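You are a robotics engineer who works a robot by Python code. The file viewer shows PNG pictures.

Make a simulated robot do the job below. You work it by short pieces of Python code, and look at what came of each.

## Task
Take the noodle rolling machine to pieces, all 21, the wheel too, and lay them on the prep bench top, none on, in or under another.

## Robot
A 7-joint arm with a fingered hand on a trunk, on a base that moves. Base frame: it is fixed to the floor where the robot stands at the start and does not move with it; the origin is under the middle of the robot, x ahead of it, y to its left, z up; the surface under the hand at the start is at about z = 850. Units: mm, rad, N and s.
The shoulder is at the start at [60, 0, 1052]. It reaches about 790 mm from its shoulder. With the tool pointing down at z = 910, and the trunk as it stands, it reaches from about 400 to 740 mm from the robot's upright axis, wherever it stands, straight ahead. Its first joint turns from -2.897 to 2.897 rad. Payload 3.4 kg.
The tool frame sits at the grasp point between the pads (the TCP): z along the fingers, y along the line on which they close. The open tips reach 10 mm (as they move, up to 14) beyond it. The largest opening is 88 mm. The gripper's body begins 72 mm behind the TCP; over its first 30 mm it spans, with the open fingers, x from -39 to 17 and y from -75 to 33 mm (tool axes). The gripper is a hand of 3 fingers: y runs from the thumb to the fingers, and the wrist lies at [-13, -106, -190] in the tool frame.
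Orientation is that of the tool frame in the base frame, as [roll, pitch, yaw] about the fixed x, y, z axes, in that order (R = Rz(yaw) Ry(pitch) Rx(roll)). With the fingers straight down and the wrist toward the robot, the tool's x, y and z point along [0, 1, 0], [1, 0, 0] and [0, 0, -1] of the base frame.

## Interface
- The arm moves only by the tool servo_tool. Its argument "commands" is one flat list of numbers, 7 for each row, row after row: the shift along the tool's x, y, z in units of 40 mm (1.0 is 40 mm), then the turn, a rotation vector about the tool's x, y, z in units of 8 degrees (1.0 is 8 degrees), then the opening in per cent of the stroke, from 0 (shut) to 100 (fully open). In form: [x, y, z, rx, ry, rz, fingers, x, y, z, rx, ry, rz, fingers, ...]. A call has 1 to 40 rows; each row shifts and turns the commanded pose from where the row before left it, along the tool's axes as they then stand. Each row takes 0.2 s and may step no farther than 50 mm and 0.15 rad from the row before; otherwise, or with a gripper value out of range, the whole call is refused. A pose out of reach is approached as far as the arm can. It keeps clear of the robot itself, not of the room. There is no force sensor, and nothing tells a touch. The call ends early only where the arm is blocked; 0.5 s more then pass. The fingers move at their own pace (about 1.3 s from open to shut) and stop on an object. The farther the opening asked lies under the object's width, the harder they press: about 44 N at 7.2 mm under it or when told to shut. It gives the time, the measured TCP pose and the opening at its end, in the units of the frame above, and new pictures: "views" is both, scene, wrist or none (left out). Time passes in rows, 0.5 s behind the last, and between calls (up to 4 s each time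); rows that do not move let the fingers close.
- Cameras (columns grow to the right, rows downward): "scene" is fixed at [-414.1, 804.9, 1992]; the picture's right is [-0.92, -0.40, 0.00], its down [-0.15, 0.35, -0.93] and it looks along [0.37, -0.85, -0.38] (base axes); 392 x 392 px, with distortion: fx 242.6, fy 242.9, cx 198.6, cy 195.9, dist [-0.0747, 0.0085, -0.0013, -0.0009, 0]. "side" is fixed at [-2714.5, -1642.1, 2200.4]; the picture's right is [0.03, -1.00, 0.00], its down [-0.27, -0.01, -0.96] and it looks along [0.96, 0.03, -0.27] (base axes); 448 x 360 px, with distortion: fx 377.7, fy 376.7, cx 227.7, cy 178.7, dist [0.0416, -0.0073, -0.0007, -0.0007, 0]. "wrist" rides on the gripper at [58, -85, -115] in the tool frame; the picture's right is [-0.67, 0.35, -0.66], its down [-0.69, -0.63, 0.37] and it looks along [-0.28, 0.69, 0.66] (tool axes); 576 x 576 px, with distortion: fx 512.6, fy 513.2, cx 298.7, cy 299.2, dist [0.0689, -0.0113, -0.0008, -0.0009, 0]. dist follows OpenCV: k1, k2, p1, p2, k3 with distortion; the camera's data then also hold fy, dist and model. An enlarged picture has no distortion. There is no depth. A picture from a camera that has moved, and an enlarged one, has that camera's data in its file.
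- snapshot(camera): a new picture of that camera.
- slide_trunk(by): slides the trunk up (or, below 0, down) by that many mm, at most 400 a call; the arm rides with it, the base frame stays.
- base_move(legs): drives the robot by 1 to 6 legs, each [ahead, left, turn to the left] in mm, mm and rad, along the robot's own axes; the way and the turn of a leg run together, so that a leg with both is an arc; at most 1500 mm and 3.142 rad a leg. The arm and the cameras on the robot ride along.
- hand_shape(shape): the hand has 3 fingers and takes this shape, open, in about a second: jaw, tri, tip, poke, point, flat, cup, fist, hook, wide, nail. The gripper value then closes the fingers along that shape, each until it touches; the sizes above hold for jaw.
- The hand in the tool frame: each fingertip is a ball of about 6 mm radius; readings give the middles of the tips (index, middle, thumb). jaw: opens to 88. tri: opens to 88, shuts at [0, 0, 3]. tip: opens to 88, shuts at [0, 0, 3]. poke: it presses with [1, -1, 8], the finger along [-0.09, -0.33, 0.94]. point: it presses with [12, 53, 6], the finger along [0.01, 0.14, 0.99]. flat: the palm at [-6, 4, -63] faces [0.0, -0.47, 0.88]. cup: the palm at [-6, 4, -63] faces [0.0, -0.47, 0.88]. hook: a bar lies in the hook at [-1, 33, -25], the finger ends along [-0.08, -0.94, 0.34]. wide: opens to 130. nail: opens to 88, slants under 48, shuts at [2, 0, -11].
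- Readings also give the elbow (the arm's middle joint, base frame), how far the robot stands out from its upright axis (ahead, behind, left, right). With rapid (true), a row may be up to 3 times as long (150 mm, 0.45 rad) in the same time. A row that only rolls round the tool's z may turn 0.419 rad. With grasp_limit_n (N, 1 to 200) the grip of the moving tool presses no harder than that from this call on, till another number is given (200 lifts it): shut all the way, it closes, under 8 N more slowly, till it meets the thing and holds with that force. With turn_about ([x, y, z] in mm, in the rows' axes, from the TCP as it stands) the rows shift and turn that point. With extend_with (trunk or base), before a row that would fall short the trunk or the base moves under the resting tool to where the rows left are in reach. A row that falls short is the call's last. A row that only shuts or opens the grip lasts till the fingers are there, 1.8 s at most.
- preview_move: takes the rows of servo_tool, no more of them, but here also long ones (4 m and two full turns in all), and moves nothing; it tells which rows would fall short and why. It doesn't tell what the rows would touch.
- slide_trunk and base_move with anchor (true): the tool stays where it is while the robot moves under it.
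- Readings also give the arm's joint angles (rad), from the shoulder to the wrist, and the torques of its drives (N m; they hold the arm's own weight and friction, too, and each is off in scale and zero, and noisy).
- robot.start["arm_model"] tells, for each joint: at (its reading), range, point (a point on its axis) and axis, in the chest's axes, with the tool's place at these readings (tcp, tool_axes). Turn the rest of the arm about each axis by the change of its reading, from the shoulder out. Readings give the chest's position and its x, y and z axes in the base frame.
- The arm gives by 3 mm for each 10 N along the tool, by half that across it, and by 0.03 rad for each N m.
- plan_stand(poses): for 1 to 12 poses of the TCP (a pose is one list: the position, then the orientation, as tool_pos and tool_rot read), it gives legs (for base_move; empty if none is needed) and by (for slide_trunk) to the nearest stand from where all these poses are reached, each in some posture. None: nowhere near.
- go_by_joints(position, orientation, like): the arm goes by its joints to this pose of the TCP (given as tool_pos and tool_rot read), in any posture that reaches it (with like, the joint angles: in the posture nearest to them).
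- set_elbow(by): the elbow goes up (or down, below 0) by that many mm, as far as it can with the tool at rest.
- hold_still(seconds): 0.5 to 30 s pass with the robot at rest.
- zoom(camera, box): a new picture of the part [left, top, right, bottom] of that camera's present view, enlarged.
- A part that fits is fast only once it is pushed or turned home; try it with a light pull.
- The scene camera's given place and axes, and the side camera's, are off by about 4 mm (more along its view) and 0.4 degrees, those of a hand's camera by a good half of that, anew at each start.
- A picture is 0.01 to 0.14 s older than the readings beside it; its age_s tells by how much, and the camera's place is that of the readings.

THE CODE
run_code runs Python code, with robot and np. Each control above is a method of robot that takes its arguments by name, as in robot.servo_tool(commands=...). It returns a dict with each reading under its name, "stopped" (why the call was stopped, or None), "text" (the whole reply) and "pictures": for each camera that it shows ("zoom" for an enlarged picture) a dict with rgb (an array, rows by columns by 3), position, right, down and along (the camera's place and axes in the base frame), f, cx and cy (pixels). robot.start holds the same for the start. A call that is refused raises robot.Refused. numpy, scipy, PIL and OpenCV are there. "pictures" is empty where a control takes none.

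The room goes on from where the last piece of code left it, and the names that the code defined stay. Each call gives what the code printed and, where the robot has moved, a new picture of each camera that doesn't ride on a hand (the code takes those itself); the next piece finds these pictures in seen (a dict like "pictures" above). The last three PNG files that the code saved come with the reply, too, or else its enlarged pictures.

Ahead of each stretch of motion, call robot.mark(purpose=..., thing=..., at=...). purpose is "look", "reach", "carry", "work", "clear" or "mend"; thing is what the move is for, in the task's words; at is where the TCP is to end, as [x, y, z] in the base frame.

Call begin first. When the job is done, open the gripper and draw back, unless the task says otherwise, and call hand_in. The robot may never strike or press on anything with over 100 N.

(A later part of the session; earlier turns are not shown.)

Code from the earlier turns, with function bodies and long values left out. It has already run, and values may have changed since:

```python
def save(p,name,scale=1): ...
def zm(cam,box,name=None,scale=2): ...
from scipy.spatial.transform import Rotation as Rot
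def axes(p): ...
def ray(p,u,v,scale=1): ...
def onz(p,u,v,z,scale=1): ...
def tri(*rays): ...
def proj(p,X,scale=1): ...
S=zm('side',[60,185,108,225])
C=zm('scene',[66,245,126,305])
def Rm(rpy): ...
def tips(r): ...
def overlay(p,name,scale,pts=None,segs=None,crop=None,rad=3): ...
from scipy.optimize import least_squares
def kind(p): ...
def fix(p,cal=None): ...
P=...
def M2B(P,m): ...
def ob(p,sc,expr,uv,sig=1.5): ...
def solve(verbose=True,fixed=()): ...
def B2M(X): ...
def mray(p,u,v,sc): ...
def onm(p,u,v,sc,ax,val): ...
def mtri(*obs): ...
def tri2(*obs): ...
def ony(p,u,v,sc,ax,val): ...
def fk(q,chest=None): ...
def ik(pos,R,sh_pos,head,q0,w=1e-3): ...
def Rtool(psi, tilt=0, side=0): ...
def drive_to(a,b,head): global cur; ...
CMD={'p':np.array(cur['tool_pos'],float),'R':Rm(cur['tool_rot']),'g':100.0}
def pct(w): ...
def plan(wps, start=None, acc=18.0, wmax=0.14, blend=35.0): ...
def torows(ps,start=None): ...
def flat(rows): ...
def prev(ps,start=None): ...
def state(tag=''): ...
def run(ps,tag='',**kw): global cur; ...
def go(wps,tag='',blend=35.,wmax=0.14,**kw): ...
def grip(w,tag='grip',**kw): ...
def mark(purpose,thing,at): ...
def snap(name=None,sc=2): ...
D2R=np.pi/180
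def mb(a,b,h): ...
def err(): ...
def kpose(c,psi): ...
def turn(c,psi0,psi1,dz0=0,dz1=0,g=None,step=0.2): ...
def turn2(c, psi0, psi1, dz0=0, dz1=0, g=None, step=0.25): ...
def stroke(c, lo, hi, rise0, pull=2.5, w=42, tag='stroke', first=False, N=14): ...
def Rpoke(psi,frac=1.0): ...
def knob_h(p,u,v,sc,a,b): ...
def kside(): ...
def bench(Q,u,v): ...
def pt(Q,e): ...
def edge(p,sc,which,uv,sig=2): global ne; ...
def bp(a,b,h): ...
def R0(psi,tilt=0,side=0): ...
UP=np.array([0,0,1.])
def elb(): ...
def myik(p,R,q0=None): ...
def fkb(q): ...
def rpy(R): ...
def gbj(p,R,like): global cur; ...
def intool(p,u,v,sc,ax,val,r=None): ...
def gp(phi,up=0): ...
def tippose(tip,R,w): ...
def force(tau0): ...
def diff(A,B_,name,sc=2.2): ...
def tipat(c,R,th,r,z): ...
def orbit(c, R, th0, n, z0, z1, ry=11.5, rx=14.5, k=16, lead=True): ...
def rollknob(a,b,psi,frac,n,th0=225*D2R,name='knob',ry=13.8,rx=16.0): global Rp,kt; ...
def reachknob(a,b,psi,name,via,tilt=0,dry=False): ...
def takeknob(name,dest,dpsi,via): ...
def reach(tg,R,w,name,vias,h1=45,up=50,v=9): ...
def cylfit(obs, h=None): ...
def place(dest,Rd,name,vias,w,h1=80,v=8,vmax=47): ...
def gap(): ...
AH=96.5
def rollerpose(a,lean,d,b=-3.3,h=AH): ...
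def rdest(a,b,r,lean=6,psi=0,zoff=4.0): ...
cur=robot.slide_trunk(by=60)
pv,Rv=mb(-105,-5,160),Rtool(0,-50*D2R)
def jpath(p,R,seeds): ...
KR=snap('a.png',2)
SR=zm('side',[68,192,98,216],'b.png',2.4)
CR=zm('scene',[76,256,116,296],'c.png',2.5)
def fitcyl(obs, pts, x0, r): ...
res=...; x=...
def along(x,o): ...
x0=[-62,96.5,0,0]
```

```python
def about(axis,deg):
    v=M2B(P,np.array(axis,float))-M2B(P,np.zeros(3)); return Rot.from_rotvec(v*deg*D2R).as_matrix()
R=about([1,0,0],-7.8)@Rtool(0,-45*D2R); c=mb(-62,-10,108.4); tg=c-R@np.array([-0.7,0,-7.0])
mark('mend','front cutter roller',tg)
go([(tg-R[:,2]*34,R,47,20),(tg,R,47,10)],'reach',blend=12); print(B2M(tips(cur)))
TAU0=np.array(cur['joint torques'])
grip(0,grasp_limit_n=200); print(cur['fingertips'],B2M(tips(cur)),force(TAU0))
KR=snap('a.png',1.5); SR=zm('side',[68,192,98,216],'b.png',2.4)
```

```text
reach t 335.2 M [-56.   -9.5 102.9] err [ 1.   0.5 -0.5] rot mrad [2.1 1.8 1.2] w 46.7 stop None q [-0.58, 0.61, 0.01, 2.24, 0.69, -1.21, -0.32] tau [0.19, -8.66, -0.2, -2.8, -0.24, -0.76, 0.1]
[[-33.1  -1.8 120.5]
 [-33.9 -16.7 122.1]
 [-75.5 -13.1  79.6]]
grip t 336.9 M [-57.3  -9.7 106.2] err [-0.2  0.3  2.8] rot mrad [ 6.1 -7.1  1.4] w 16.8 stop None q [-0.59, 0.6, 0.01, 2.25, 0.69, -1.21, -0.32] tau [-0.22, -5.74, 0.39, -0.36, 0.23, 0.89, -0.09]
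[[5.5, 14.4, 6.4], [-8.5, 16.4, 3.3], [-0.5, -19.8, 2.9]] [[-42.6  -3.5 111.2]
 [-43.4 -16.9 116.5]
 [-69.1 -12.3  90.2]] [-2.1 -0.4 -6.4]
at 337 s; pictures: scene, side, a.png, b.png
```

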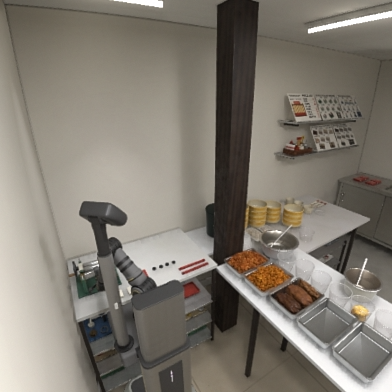

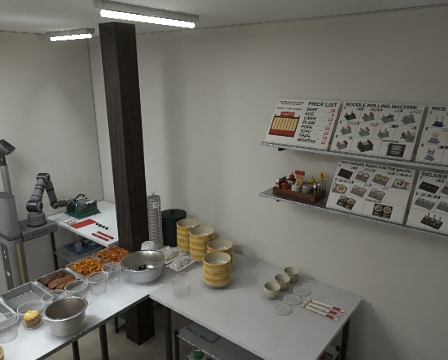

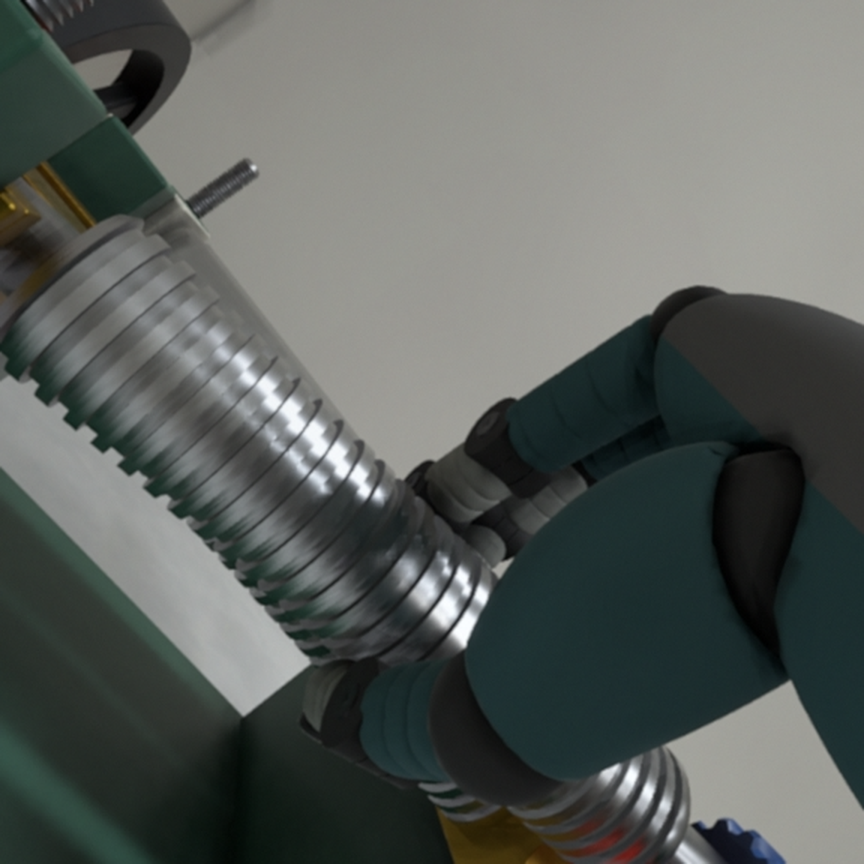

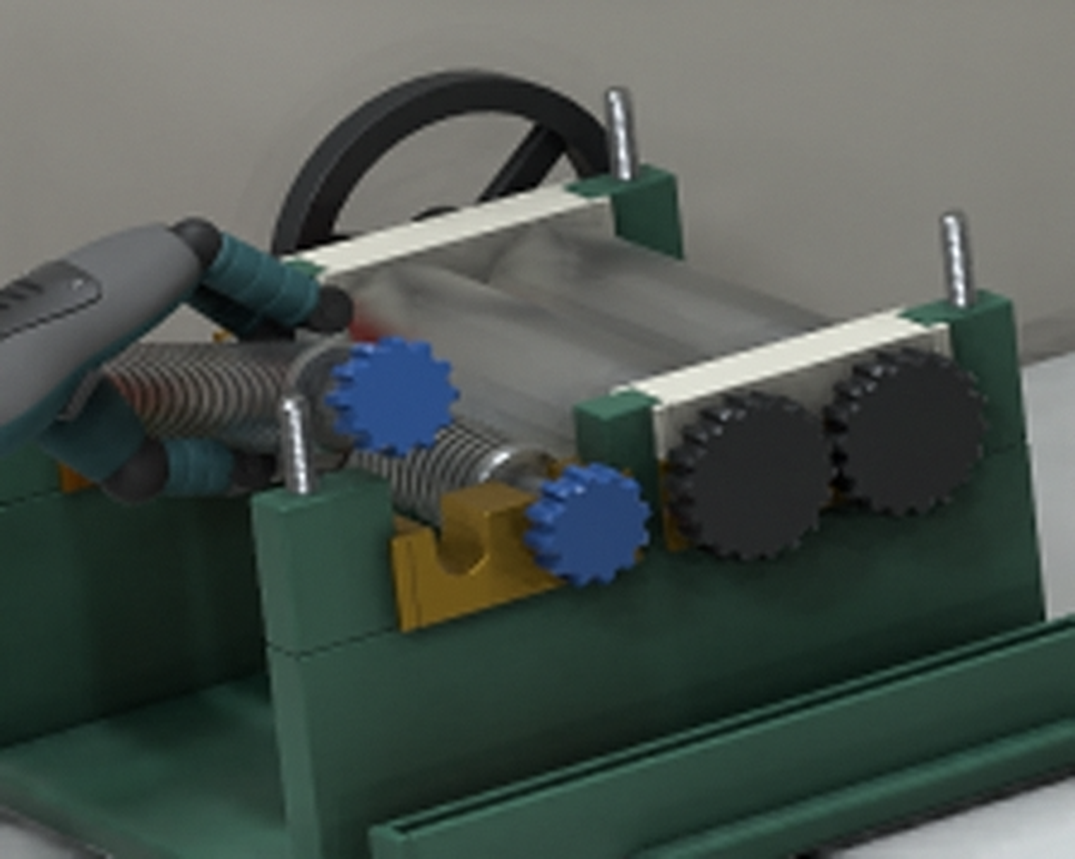

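```python
def cyl_in_tool(p,sc,uvs,r,x0=(0,-5,0,0)):
    R=Rm(cur['tool_rot']); t=np.array(cur['tool_pos']); L=[]
    for uv in uvs:
        o,d=ray(fix(p),*uv,sc); L.append((R.T@(o-t),R.T@d))
    def f(x):
        c=np.array([0,x[0],x[1]]); u=np.array([1,x[2],x[3]]); u/=np.linalg.norm(u); res=[]
        for o,d in L:
            n=np.cross(u,d); n/=np.linalg.norm(n); res.append(abs((o-c)@n)-r)
        return res
    s=least_squares(f,x0); return np.round(s.x,3).tolist(),np.array(s.fun)
print(cyl_in_tool(KR,1.5,[(5,372),(155,495),(305,660),(165,242),(298,380),(385,462),(497,578),(668,752)],15.3))
x,res=fitcyl([(KR,5,372,1.5),(KR,155,495,1.5),(KR,305,660,1.5),(KR,165,242,1.5),(KR,298,380,1.5),(KR,497,578,1.5),(SR,200,343,2.4),(SR,290,340,2.4),(SR,260,455,2.4)],[((SR,403,397,2.4),0)],[-60,108,0,-0.14,-113],15.3)
print(np.round(x,3).tolist(),res)
CR=zm('scene',[76,256,116,296],'c.png',2.5); zm('wrist',[150,250,390,490],'a.png',1.6);
```

```text
([-11.39, -15.723, 0.172, 0.168], array([ 0.7, -1.4,  0.6,  0.1, -0.4,  0.3, -0. , -0. ]))
[-36.484, 105.554, -0.193, -0.11, -19.834] [ 2.   2.7  9.6  1.   0.4  0.8  0.6  3.4 -2.3  4.9 -3.1 -1.2]
at 337 s; pictures: c.png, a.png
```

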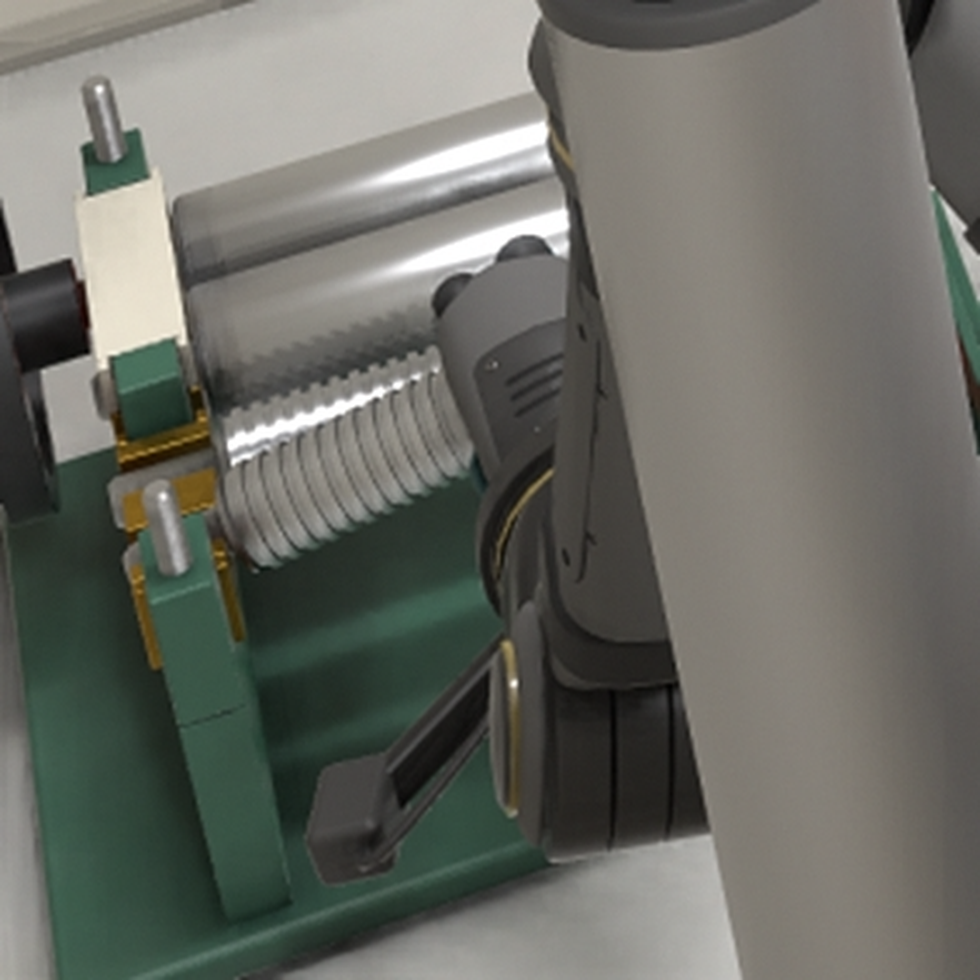

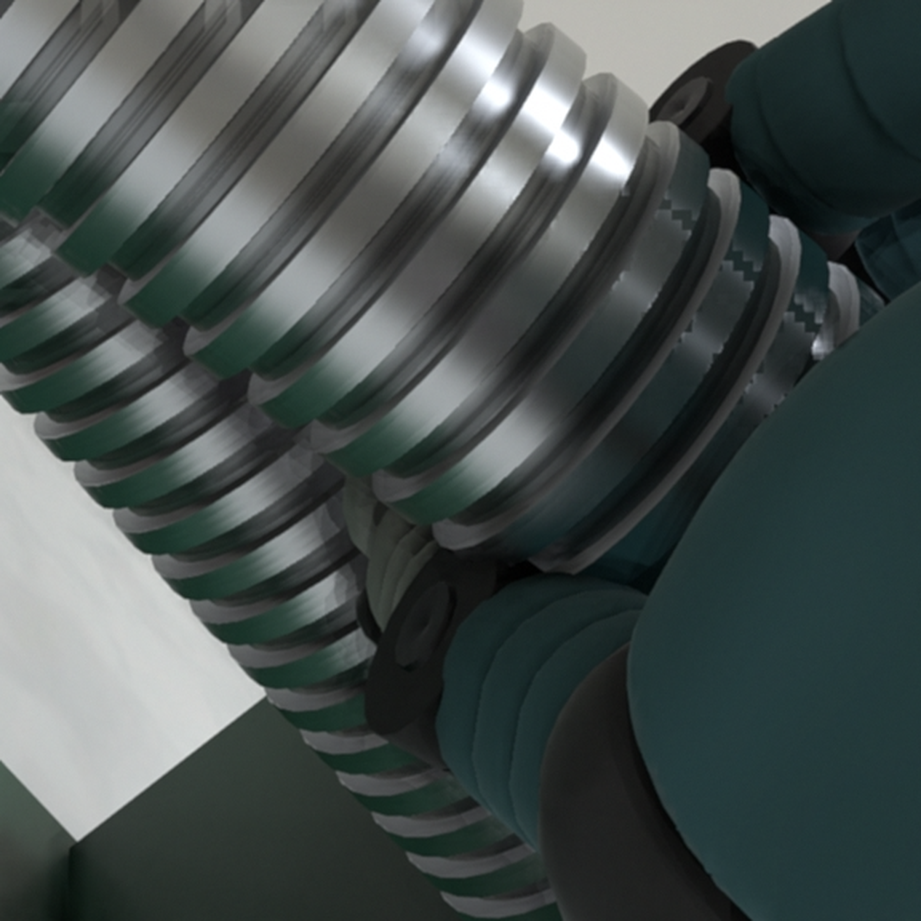

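```python
cur=robot.hold_still(seconds=0.5); state(); print(cur['fingertips'],force(TAU0))
KR=snap('a.png',1.5); SR=zm('side',[62,188,98,217],'b.png',2.4)
```

```text
t 337.9 M [-53.5 -12.5 101.2] err [ 3.6 -2.5 -2.2] rot mrad [ 6.1  4.8 -4.2] w 11.2 stop None q [-0.58, 0.62, 0.01, 2.24, 0.69, -1.21, -0.32] tau [-2.51, -10.75, 1.8, -3.16, -0.92, -1.28, 0.06]
[[4.3, 4.2, 0.1], [-9.3, -0.9, -3.6], [1.8, -2.3, -2.6]] [-6.4  2.9  5.4]
at 338 s; pictures: scene, side, a.png, b.png
```

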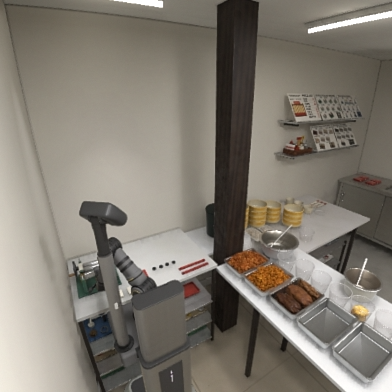

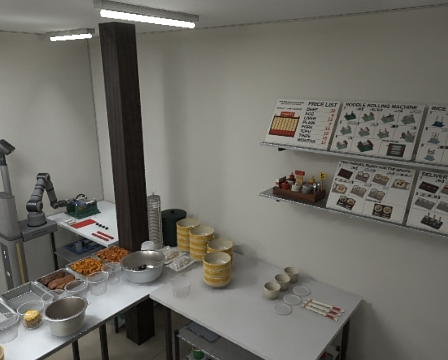

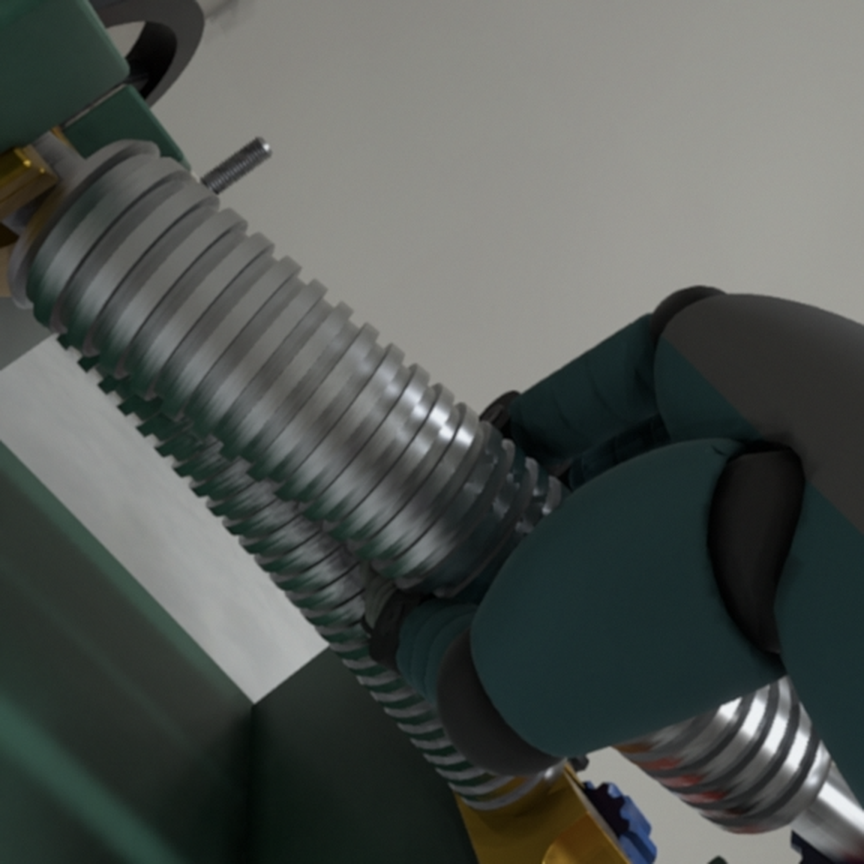

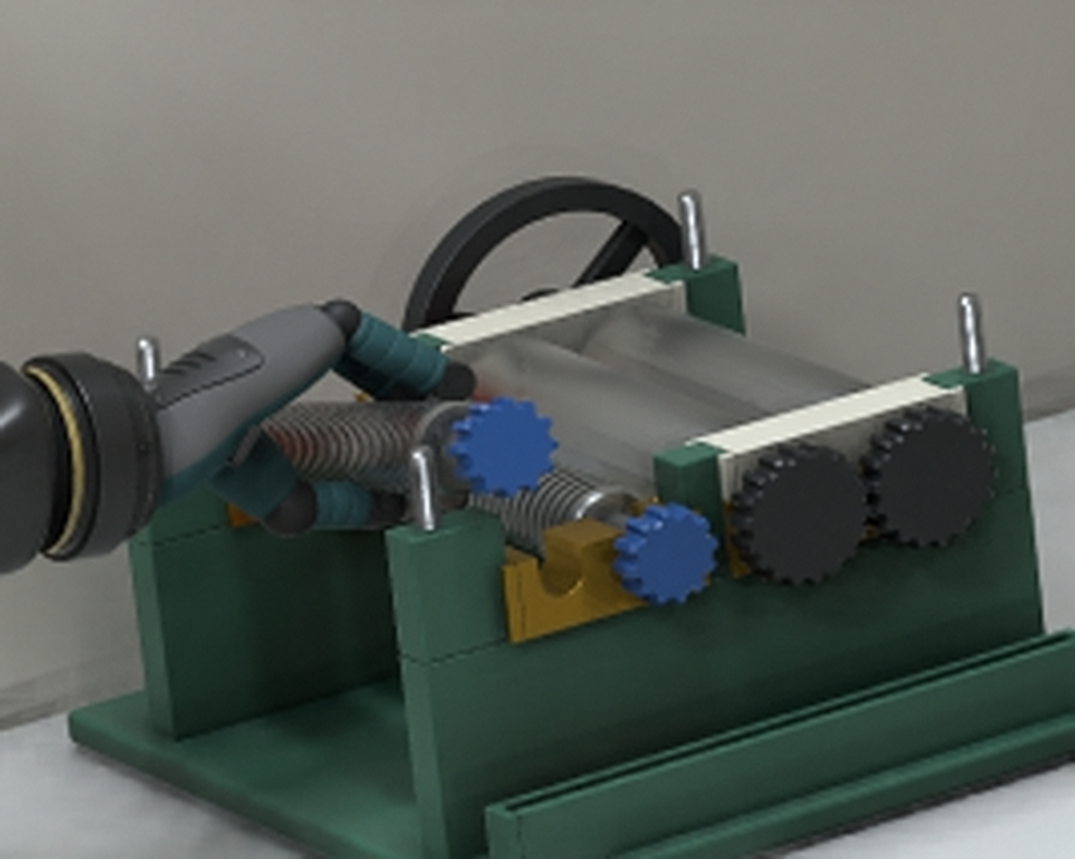

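```python
mark('carry','front cutter roller',bp(8,-300,19))
R=Rtool(0,-40*D2R); p=mb(-44,-10,138)
go([(p,R,None,7)],'lift'); print(cur['fingertips'],force(TAU0))
KR=snap('a.png',1.5); SR=zm('side',[62,188,98,217],'b.png',2.4); CR=zm('scene',[76,256,116,296],'c.png',2.0)
```

```text
lift t 339.9 M [-42.5  -9.2 136.9] err [ 1.5  0.8 -1.1] rot mrad [-1.  -4.5 -1.5] w 2.6 stop None q [-0.52, 0.44, 0.02, 2.24, 0.69, -0.98, -0.3] tau [-0.13, -11.97, -0.18, -6.11, -0.39, -1.75, 0.19]
[[4.8, -1.4, 1.6], [-7.8, -3.2, -2.2], [-0.4, -2.1, -2.4]] [2.9 1.5 5.5]
at 340 s; pictures: scene, side, a.png, b.png, c.png
```

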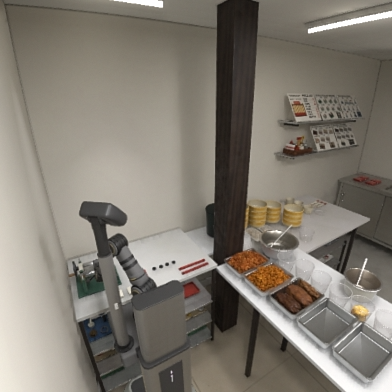

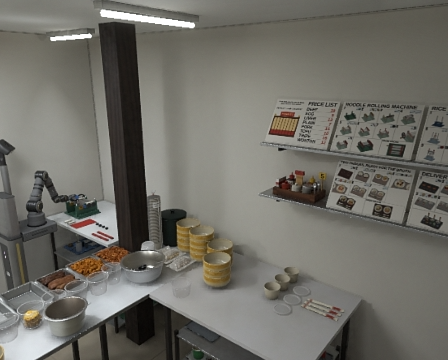

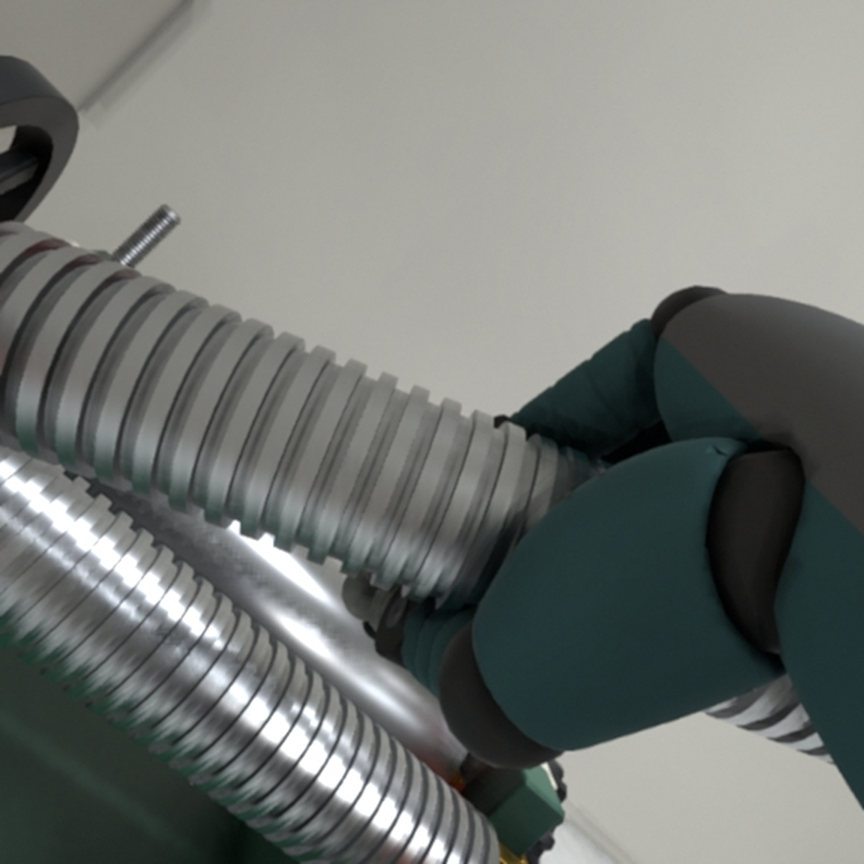

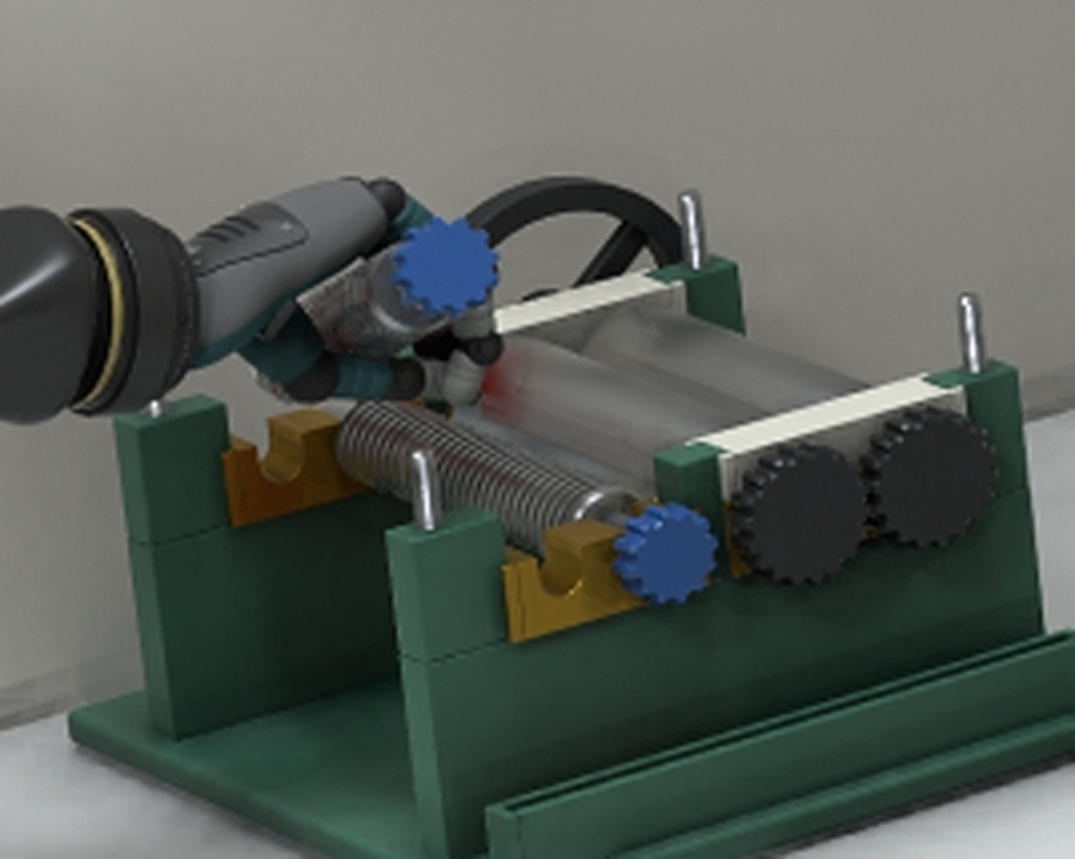

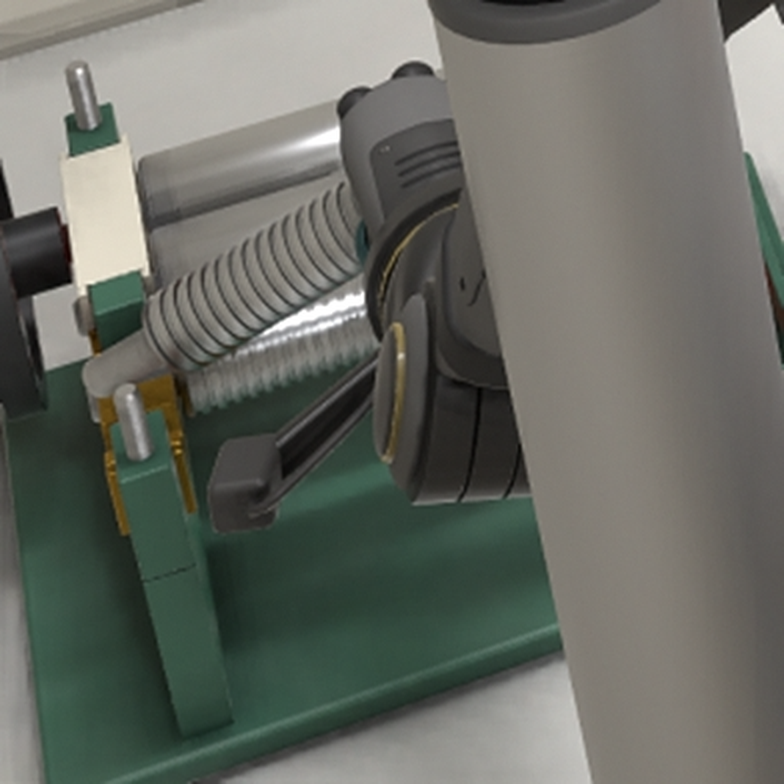

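```python
def fitroller(sil,pts,x0,r):
    # x: centre (body middle) a,b,h and axis slopes da/db, dh/db
    L=[mray(*o) for o in sil]
    def f(x):
        c=x[:3]; u=np.array([x[3],1,x[4]]); u=u/np.linalg.norm(u); res=[]
        for o,d in L:
            n=np.cross(u,d); n/=np.linalg.norm(n); res.append(abs((o-c)@n)-r)
        for o,s in pts:
            o,d=mray(*o); res+=list(np.cross(c+u*s-o,d))
        return res
    s=least_squares(f,np.array(x0,float),loss='soft_l1'); x=s.x; u=np.array([x[3],1,x[4]]); u/=np.linalg.norm(u)
    cb=M2B(P,x[:3]); ub=M2B(P,x[:3]+u)-cb; R=Rm(cur['tool_rot'])
    ct,ut=R.T@(cb-np.array(cur['tool_pos'])),R.T@ub
    print('M',x[:3],np.round(u,3).tolist(),'res',np.array(s.fun),'\ntool',ct,np.round(ut,3).tolist()); return ct,ut
ct,ut=fitroller([(KR,20,224,1.5),(KR,265,323,1.5),(KR,495,417,1.5),(KR,25,452,1.5),(KR,225,522,1.5),(KR,430,607,1.5),(KR,830,762,1.5),(CR,170,290,2.0),(CR,340,180,2.0),(CR,200,362,2.0),(CR,360,272,2.0)],[((SR,450,265,2.4),-110),((CR,95,378,2.0),99)],[-60,-5,150,0,-0.3],15.3)
```

```text
M [-64.8   7.3 160.7] [0.164, 0.896, -0.412] res [-0.3  0.1  0.3  0.  -0.7  0.1 -0.4 -3.   0.  -1.5 -0.3 -0.7  0.4  0.1 -0.2  0.4 -0.2] 
tool [ 16.4  -1.6 -32.7] [0.897, -0.141, 0.419]
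at 340 s; pictures: none, as the robot has not moved
```

```python
KR2=snap(); print('wrist change',np.abs(KR2['rgb'].astype(float)-KR['rgb']).mean()); diff(KR,KR2,'a.png',1.2)
def Rlevel(ut,lean,psi=0):
    # hand orientation that lays the held axis ut along the level direction psi+90, pinch axis leaning by lean
    u=np.array(ut)/np.linalg.norm(ut); y=np.array([0,1.,0]); y=y-u*(y@u); y/=np.linalg.norm(y)
    return R0(psi,-lean)@np.array([u,y,np.cross(u,y)])
Rl=Rlevel(ut,0); dest=bp(8,-292,12)
ps=plan([(mb(-25,-18,172),Rlevel(ut,28),None,14),(mb(35,-150,178),Rlevel(ut,10),None,32),(bp(15,-292,170),Rl,None,32),(dest+UP*25,Rl,None,28),(dest,Rl,None,7)],blend=45,wmax=0.1)
print(len(ps),prev(ps)); q=cur['joint angles']; out=[]
for p,R,g in ps: q,e=myik(p,R,q); out.append(round(q[1],2))
print(out)
```

```text
wrist change 17.291671690136315
23 every row is in reach
fingertips at the last pose, as now bent (base frame): [[553.0, -323.0, 863.0], [542.0, -331.0, 861.0], [547.0, -326.0, 864.0]]
[np.float64(0.42), np.float64(0.38), np.float64(0.34), np.float64(0.31), np.float64(0.3), np.float64(0.28), np.float64(0.28), np.float64(0.3), np.float64(0.35), np.float64(0.43), np.float64(0.43), np.float64(0.44), np.float64(0.46), np.float64(0.51), np.float64(0.56), np.float64(0.62), np.float64(0.69), np.float64(0.76), np.float64(0.82), np.float64(0.84), np.float64(0.86), np.float64(0.89), np.float64(0.9)]
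at 340 s; pictures: scene, side, a.png
```

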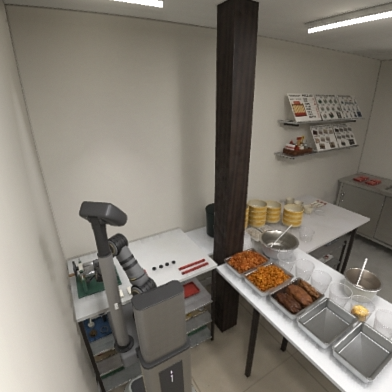

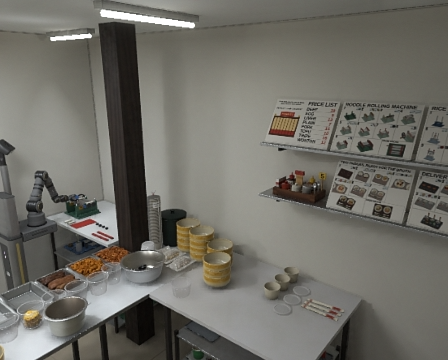

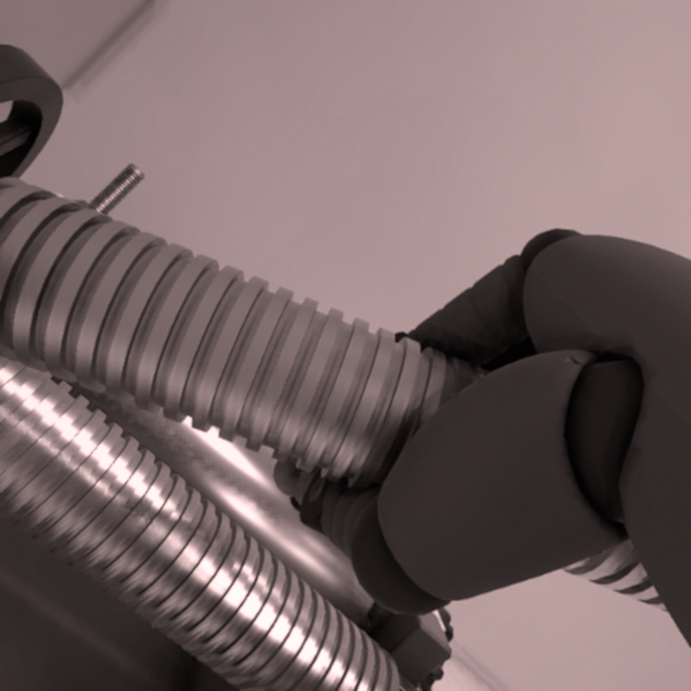

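```python
mark('carry','front cutter roller',dest)
run(ps[:-3],'carry'); print(cur['fingertips'],B2M(tips(cur)))
KR=snap('a.png',1.5); SR=zm('side',[75,197,120,233],'b.png',2.4); CR=zm('scene',[115,240,160,285],'c.png',2.4)
```

```text
carry t 345.4 M [   6.7 -292.3   28.2] err [-1.3 -0.3  0.6] rot mrad [-3.7  3.8  3.8] w 2.5 stop None q [0.76, 0.85, 0.4, 1.65, -2.13, -0.33, 1.97] tau [0.26, -14.83, 3.59, -6.0, 0.65, -0.45, 0.11]
[[4.5, -1.7, 1.0], [-9.3, -2.7, -2.0], [-1.2, -1.9, -2.3]] [[   5.7 -287.6   29.1]
 [   2.8 -301.1   26.1]
 [   4.6 -294.    29.8]]
at 345 s; pictures: scene, side, a.png, b.png, c.png
```

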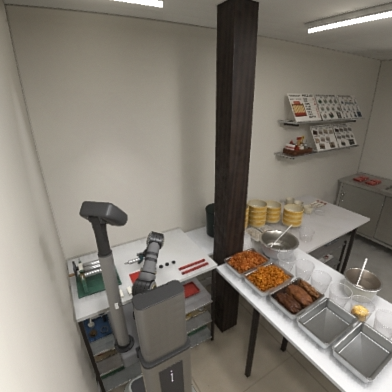

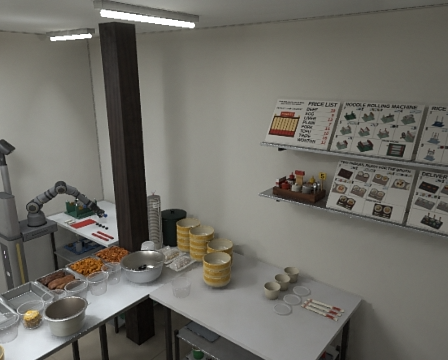

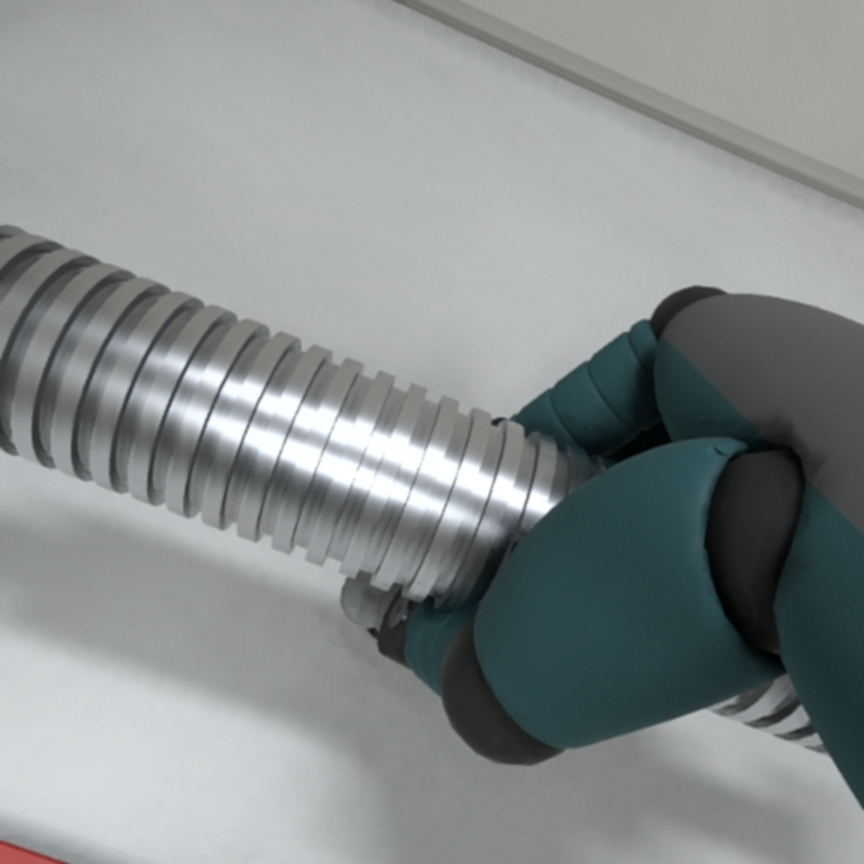

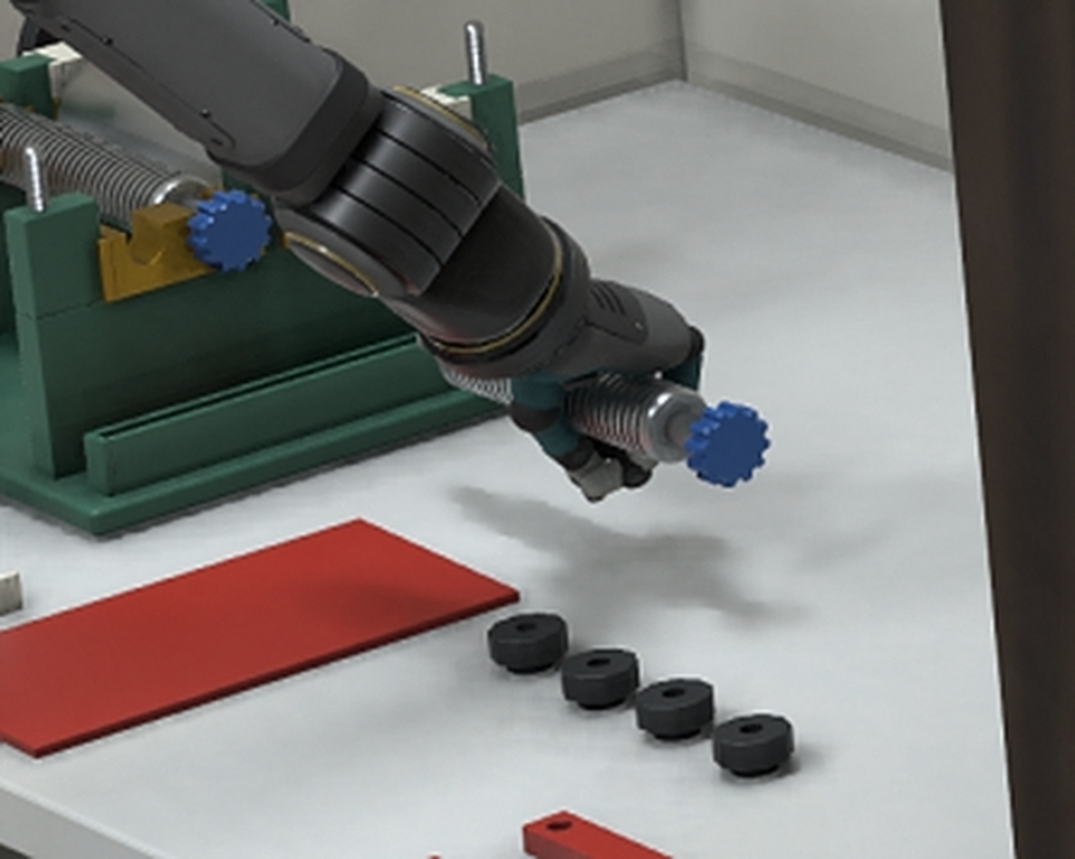

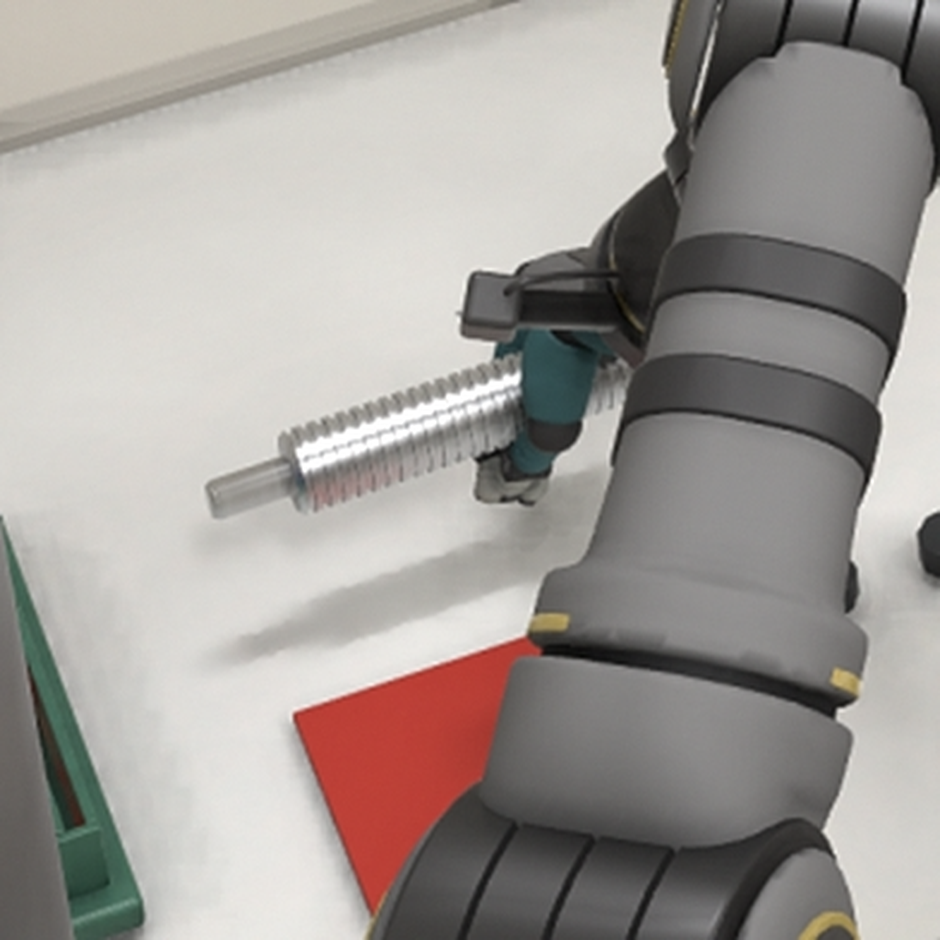

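```python
def letdown(a,b,r,h0=14.0,wmax=None,psi=0,n=9,name='roller'):
    Ra=CMD['R']; Rb=R0(psi); rv=Rot.from_matrix(Ra.T@Rb).as_rotvec(); wmax=wmax or 2*r+14
    ps=plan([(bp(a,b,h0),None,None,7)])
    for i in range(1,n+1):
        s=i/n; ps.append((bp(a,b,h0-2*s),Ra@Rot.from_rotvec(rv*min(1,s*1.3)).as_matrix(),pct(3+(2*r+1)*s)))
    ps.append((ps[-1][0],ps[-1][1],pct(wmax)))
    run(ps,'letdown'); print(cur['fingertips'])
letdown(8,-292,15.3)
KR=snap('a.png',1.2); SR=zm('side',[75,197,120,233],'b.png',2.2); CR=zm('scene',[115,240,160,285],'c.png',2.2)
```

```text
letdown t 349.5 M [   7.5 -292.1    8.5] err [-0.5 -0.1  0.5] rot mrad [3.  3.6 4.5] w 43.2 stop None q [0.45, 0.78, 0.18, 1.7, -2.21, -0.09, 1.9] tau [-0.58, -10.9, 0.59, -4.64, 0.05, -0.03, 0.12]
[[5.0, 27.9, 3.9], [-9.9, 27.8, 4.0], [-0.4, -29.1, 3.3]]
at 349 s; pictures: scene, side, a.png, b.png, c.png
```

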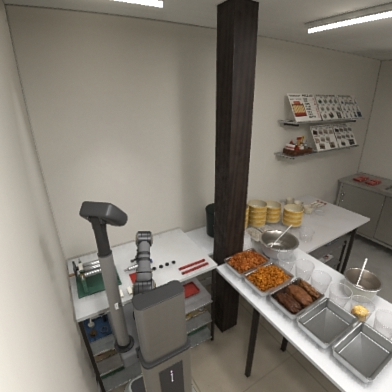

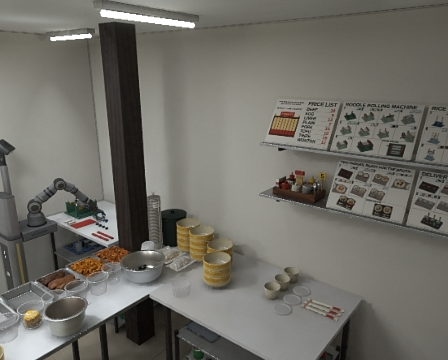

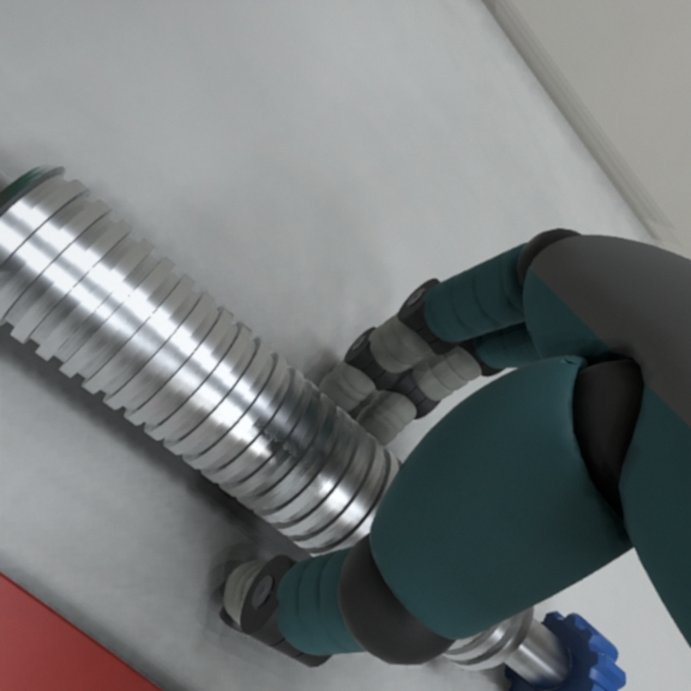

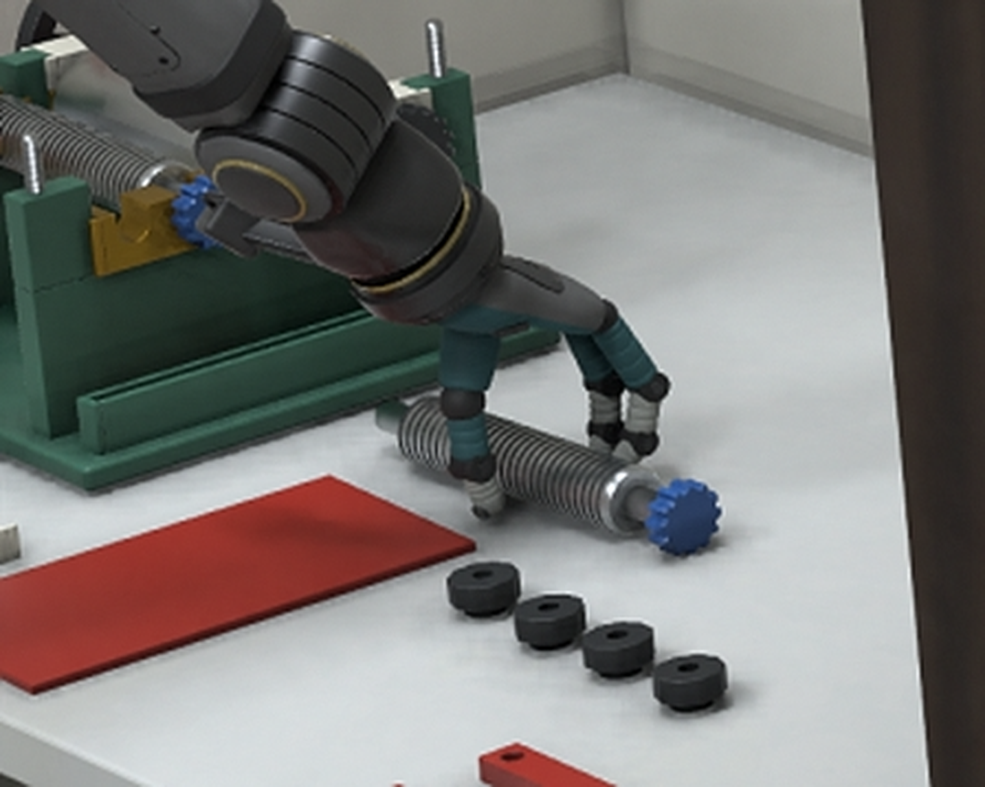

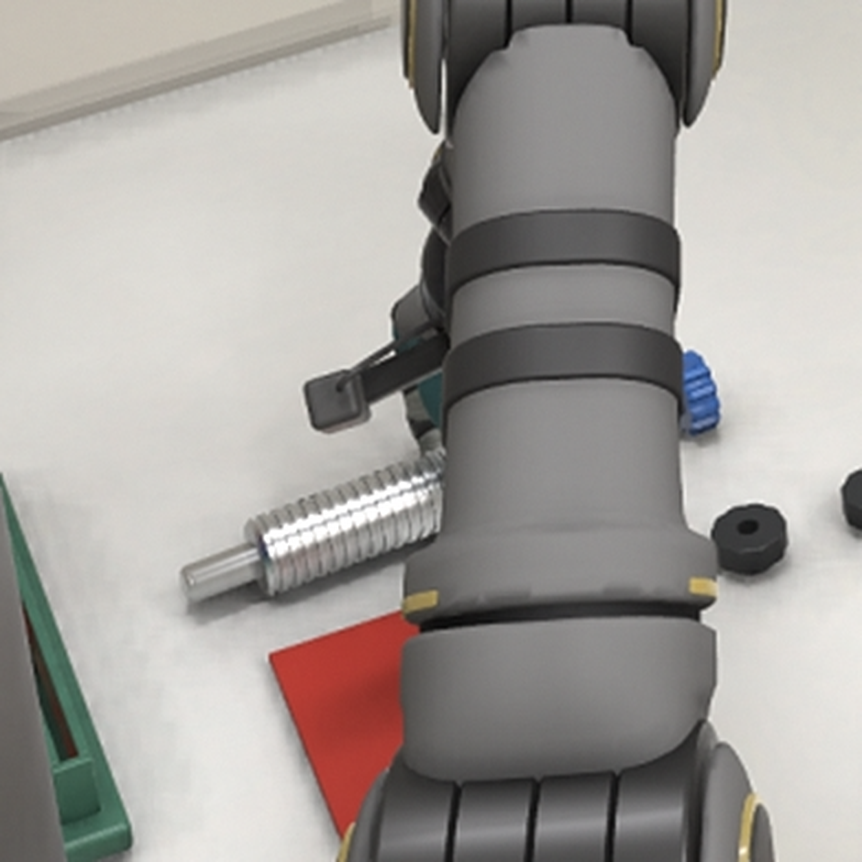

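```python
mark('clear','front cutter roller',CMD['p']+UP*60)
R=Rtool(0,-45*D2R); c=mb(-31,-6,AH); tg=c-R@np.array([-0.7,0,-5.5])
ps=plan([(CMD['p']+UP*60,None,None,25),(bp(20,-280,185),R0(0,-8),None,47),(mb(0,-90,190),Rtool(0,-22*D2R),47,47),(tg-R[:,2]*45+UP*18,R,47,35),(tg-R[:,2]*22,R,47,18),(tg,R,47,9)],blend=45)
t=prev(ps); print(len(ps),t.split('\n')[0]); q=cur['joint angles']; out=[]
for p_,R_,g in ps: q,e=myik(p_,R_,q); out.append(float(round(q[1],2)))
print(out)
mark('reach','second cutter roller',tg); run(ps,'reach'); print(B2M(tips(cur)),elb())
snap('a.png',1.2); zm('side',[62,192,122,240],'b.png',2.3);
```

```text
18 every row is in reach
[0.75, 0.68, 0.62, 0.55, 0.45, 0.34, 0.27, 0.23, 0.22, 0.23, 0.27, 0.37, 0.49, 0.58, 0.65, 0.68, 0.71, 0.74]
reach t 353.6 M [-28.4  -4.7  95.5] err [-1.3  0.6  2.9] rot mrad [-1.  -5.2 -0.5] w 46.0 stop None q [-0.3, 0.7, 0.24, 2.14, -2.58, 1.25, 2.84] tau [0.2, -8.63, 0.17, -3.38, -0.16, 0.32, 0.08]
[[ -4.3   0.6 112.8]
 [ -6.8 -14.9 113.8]
 [-47.6  -4.4  71.8]] [-324.5 -121.   433.9]
at 354 s; pictures: scene, side, a.png, b.png
```

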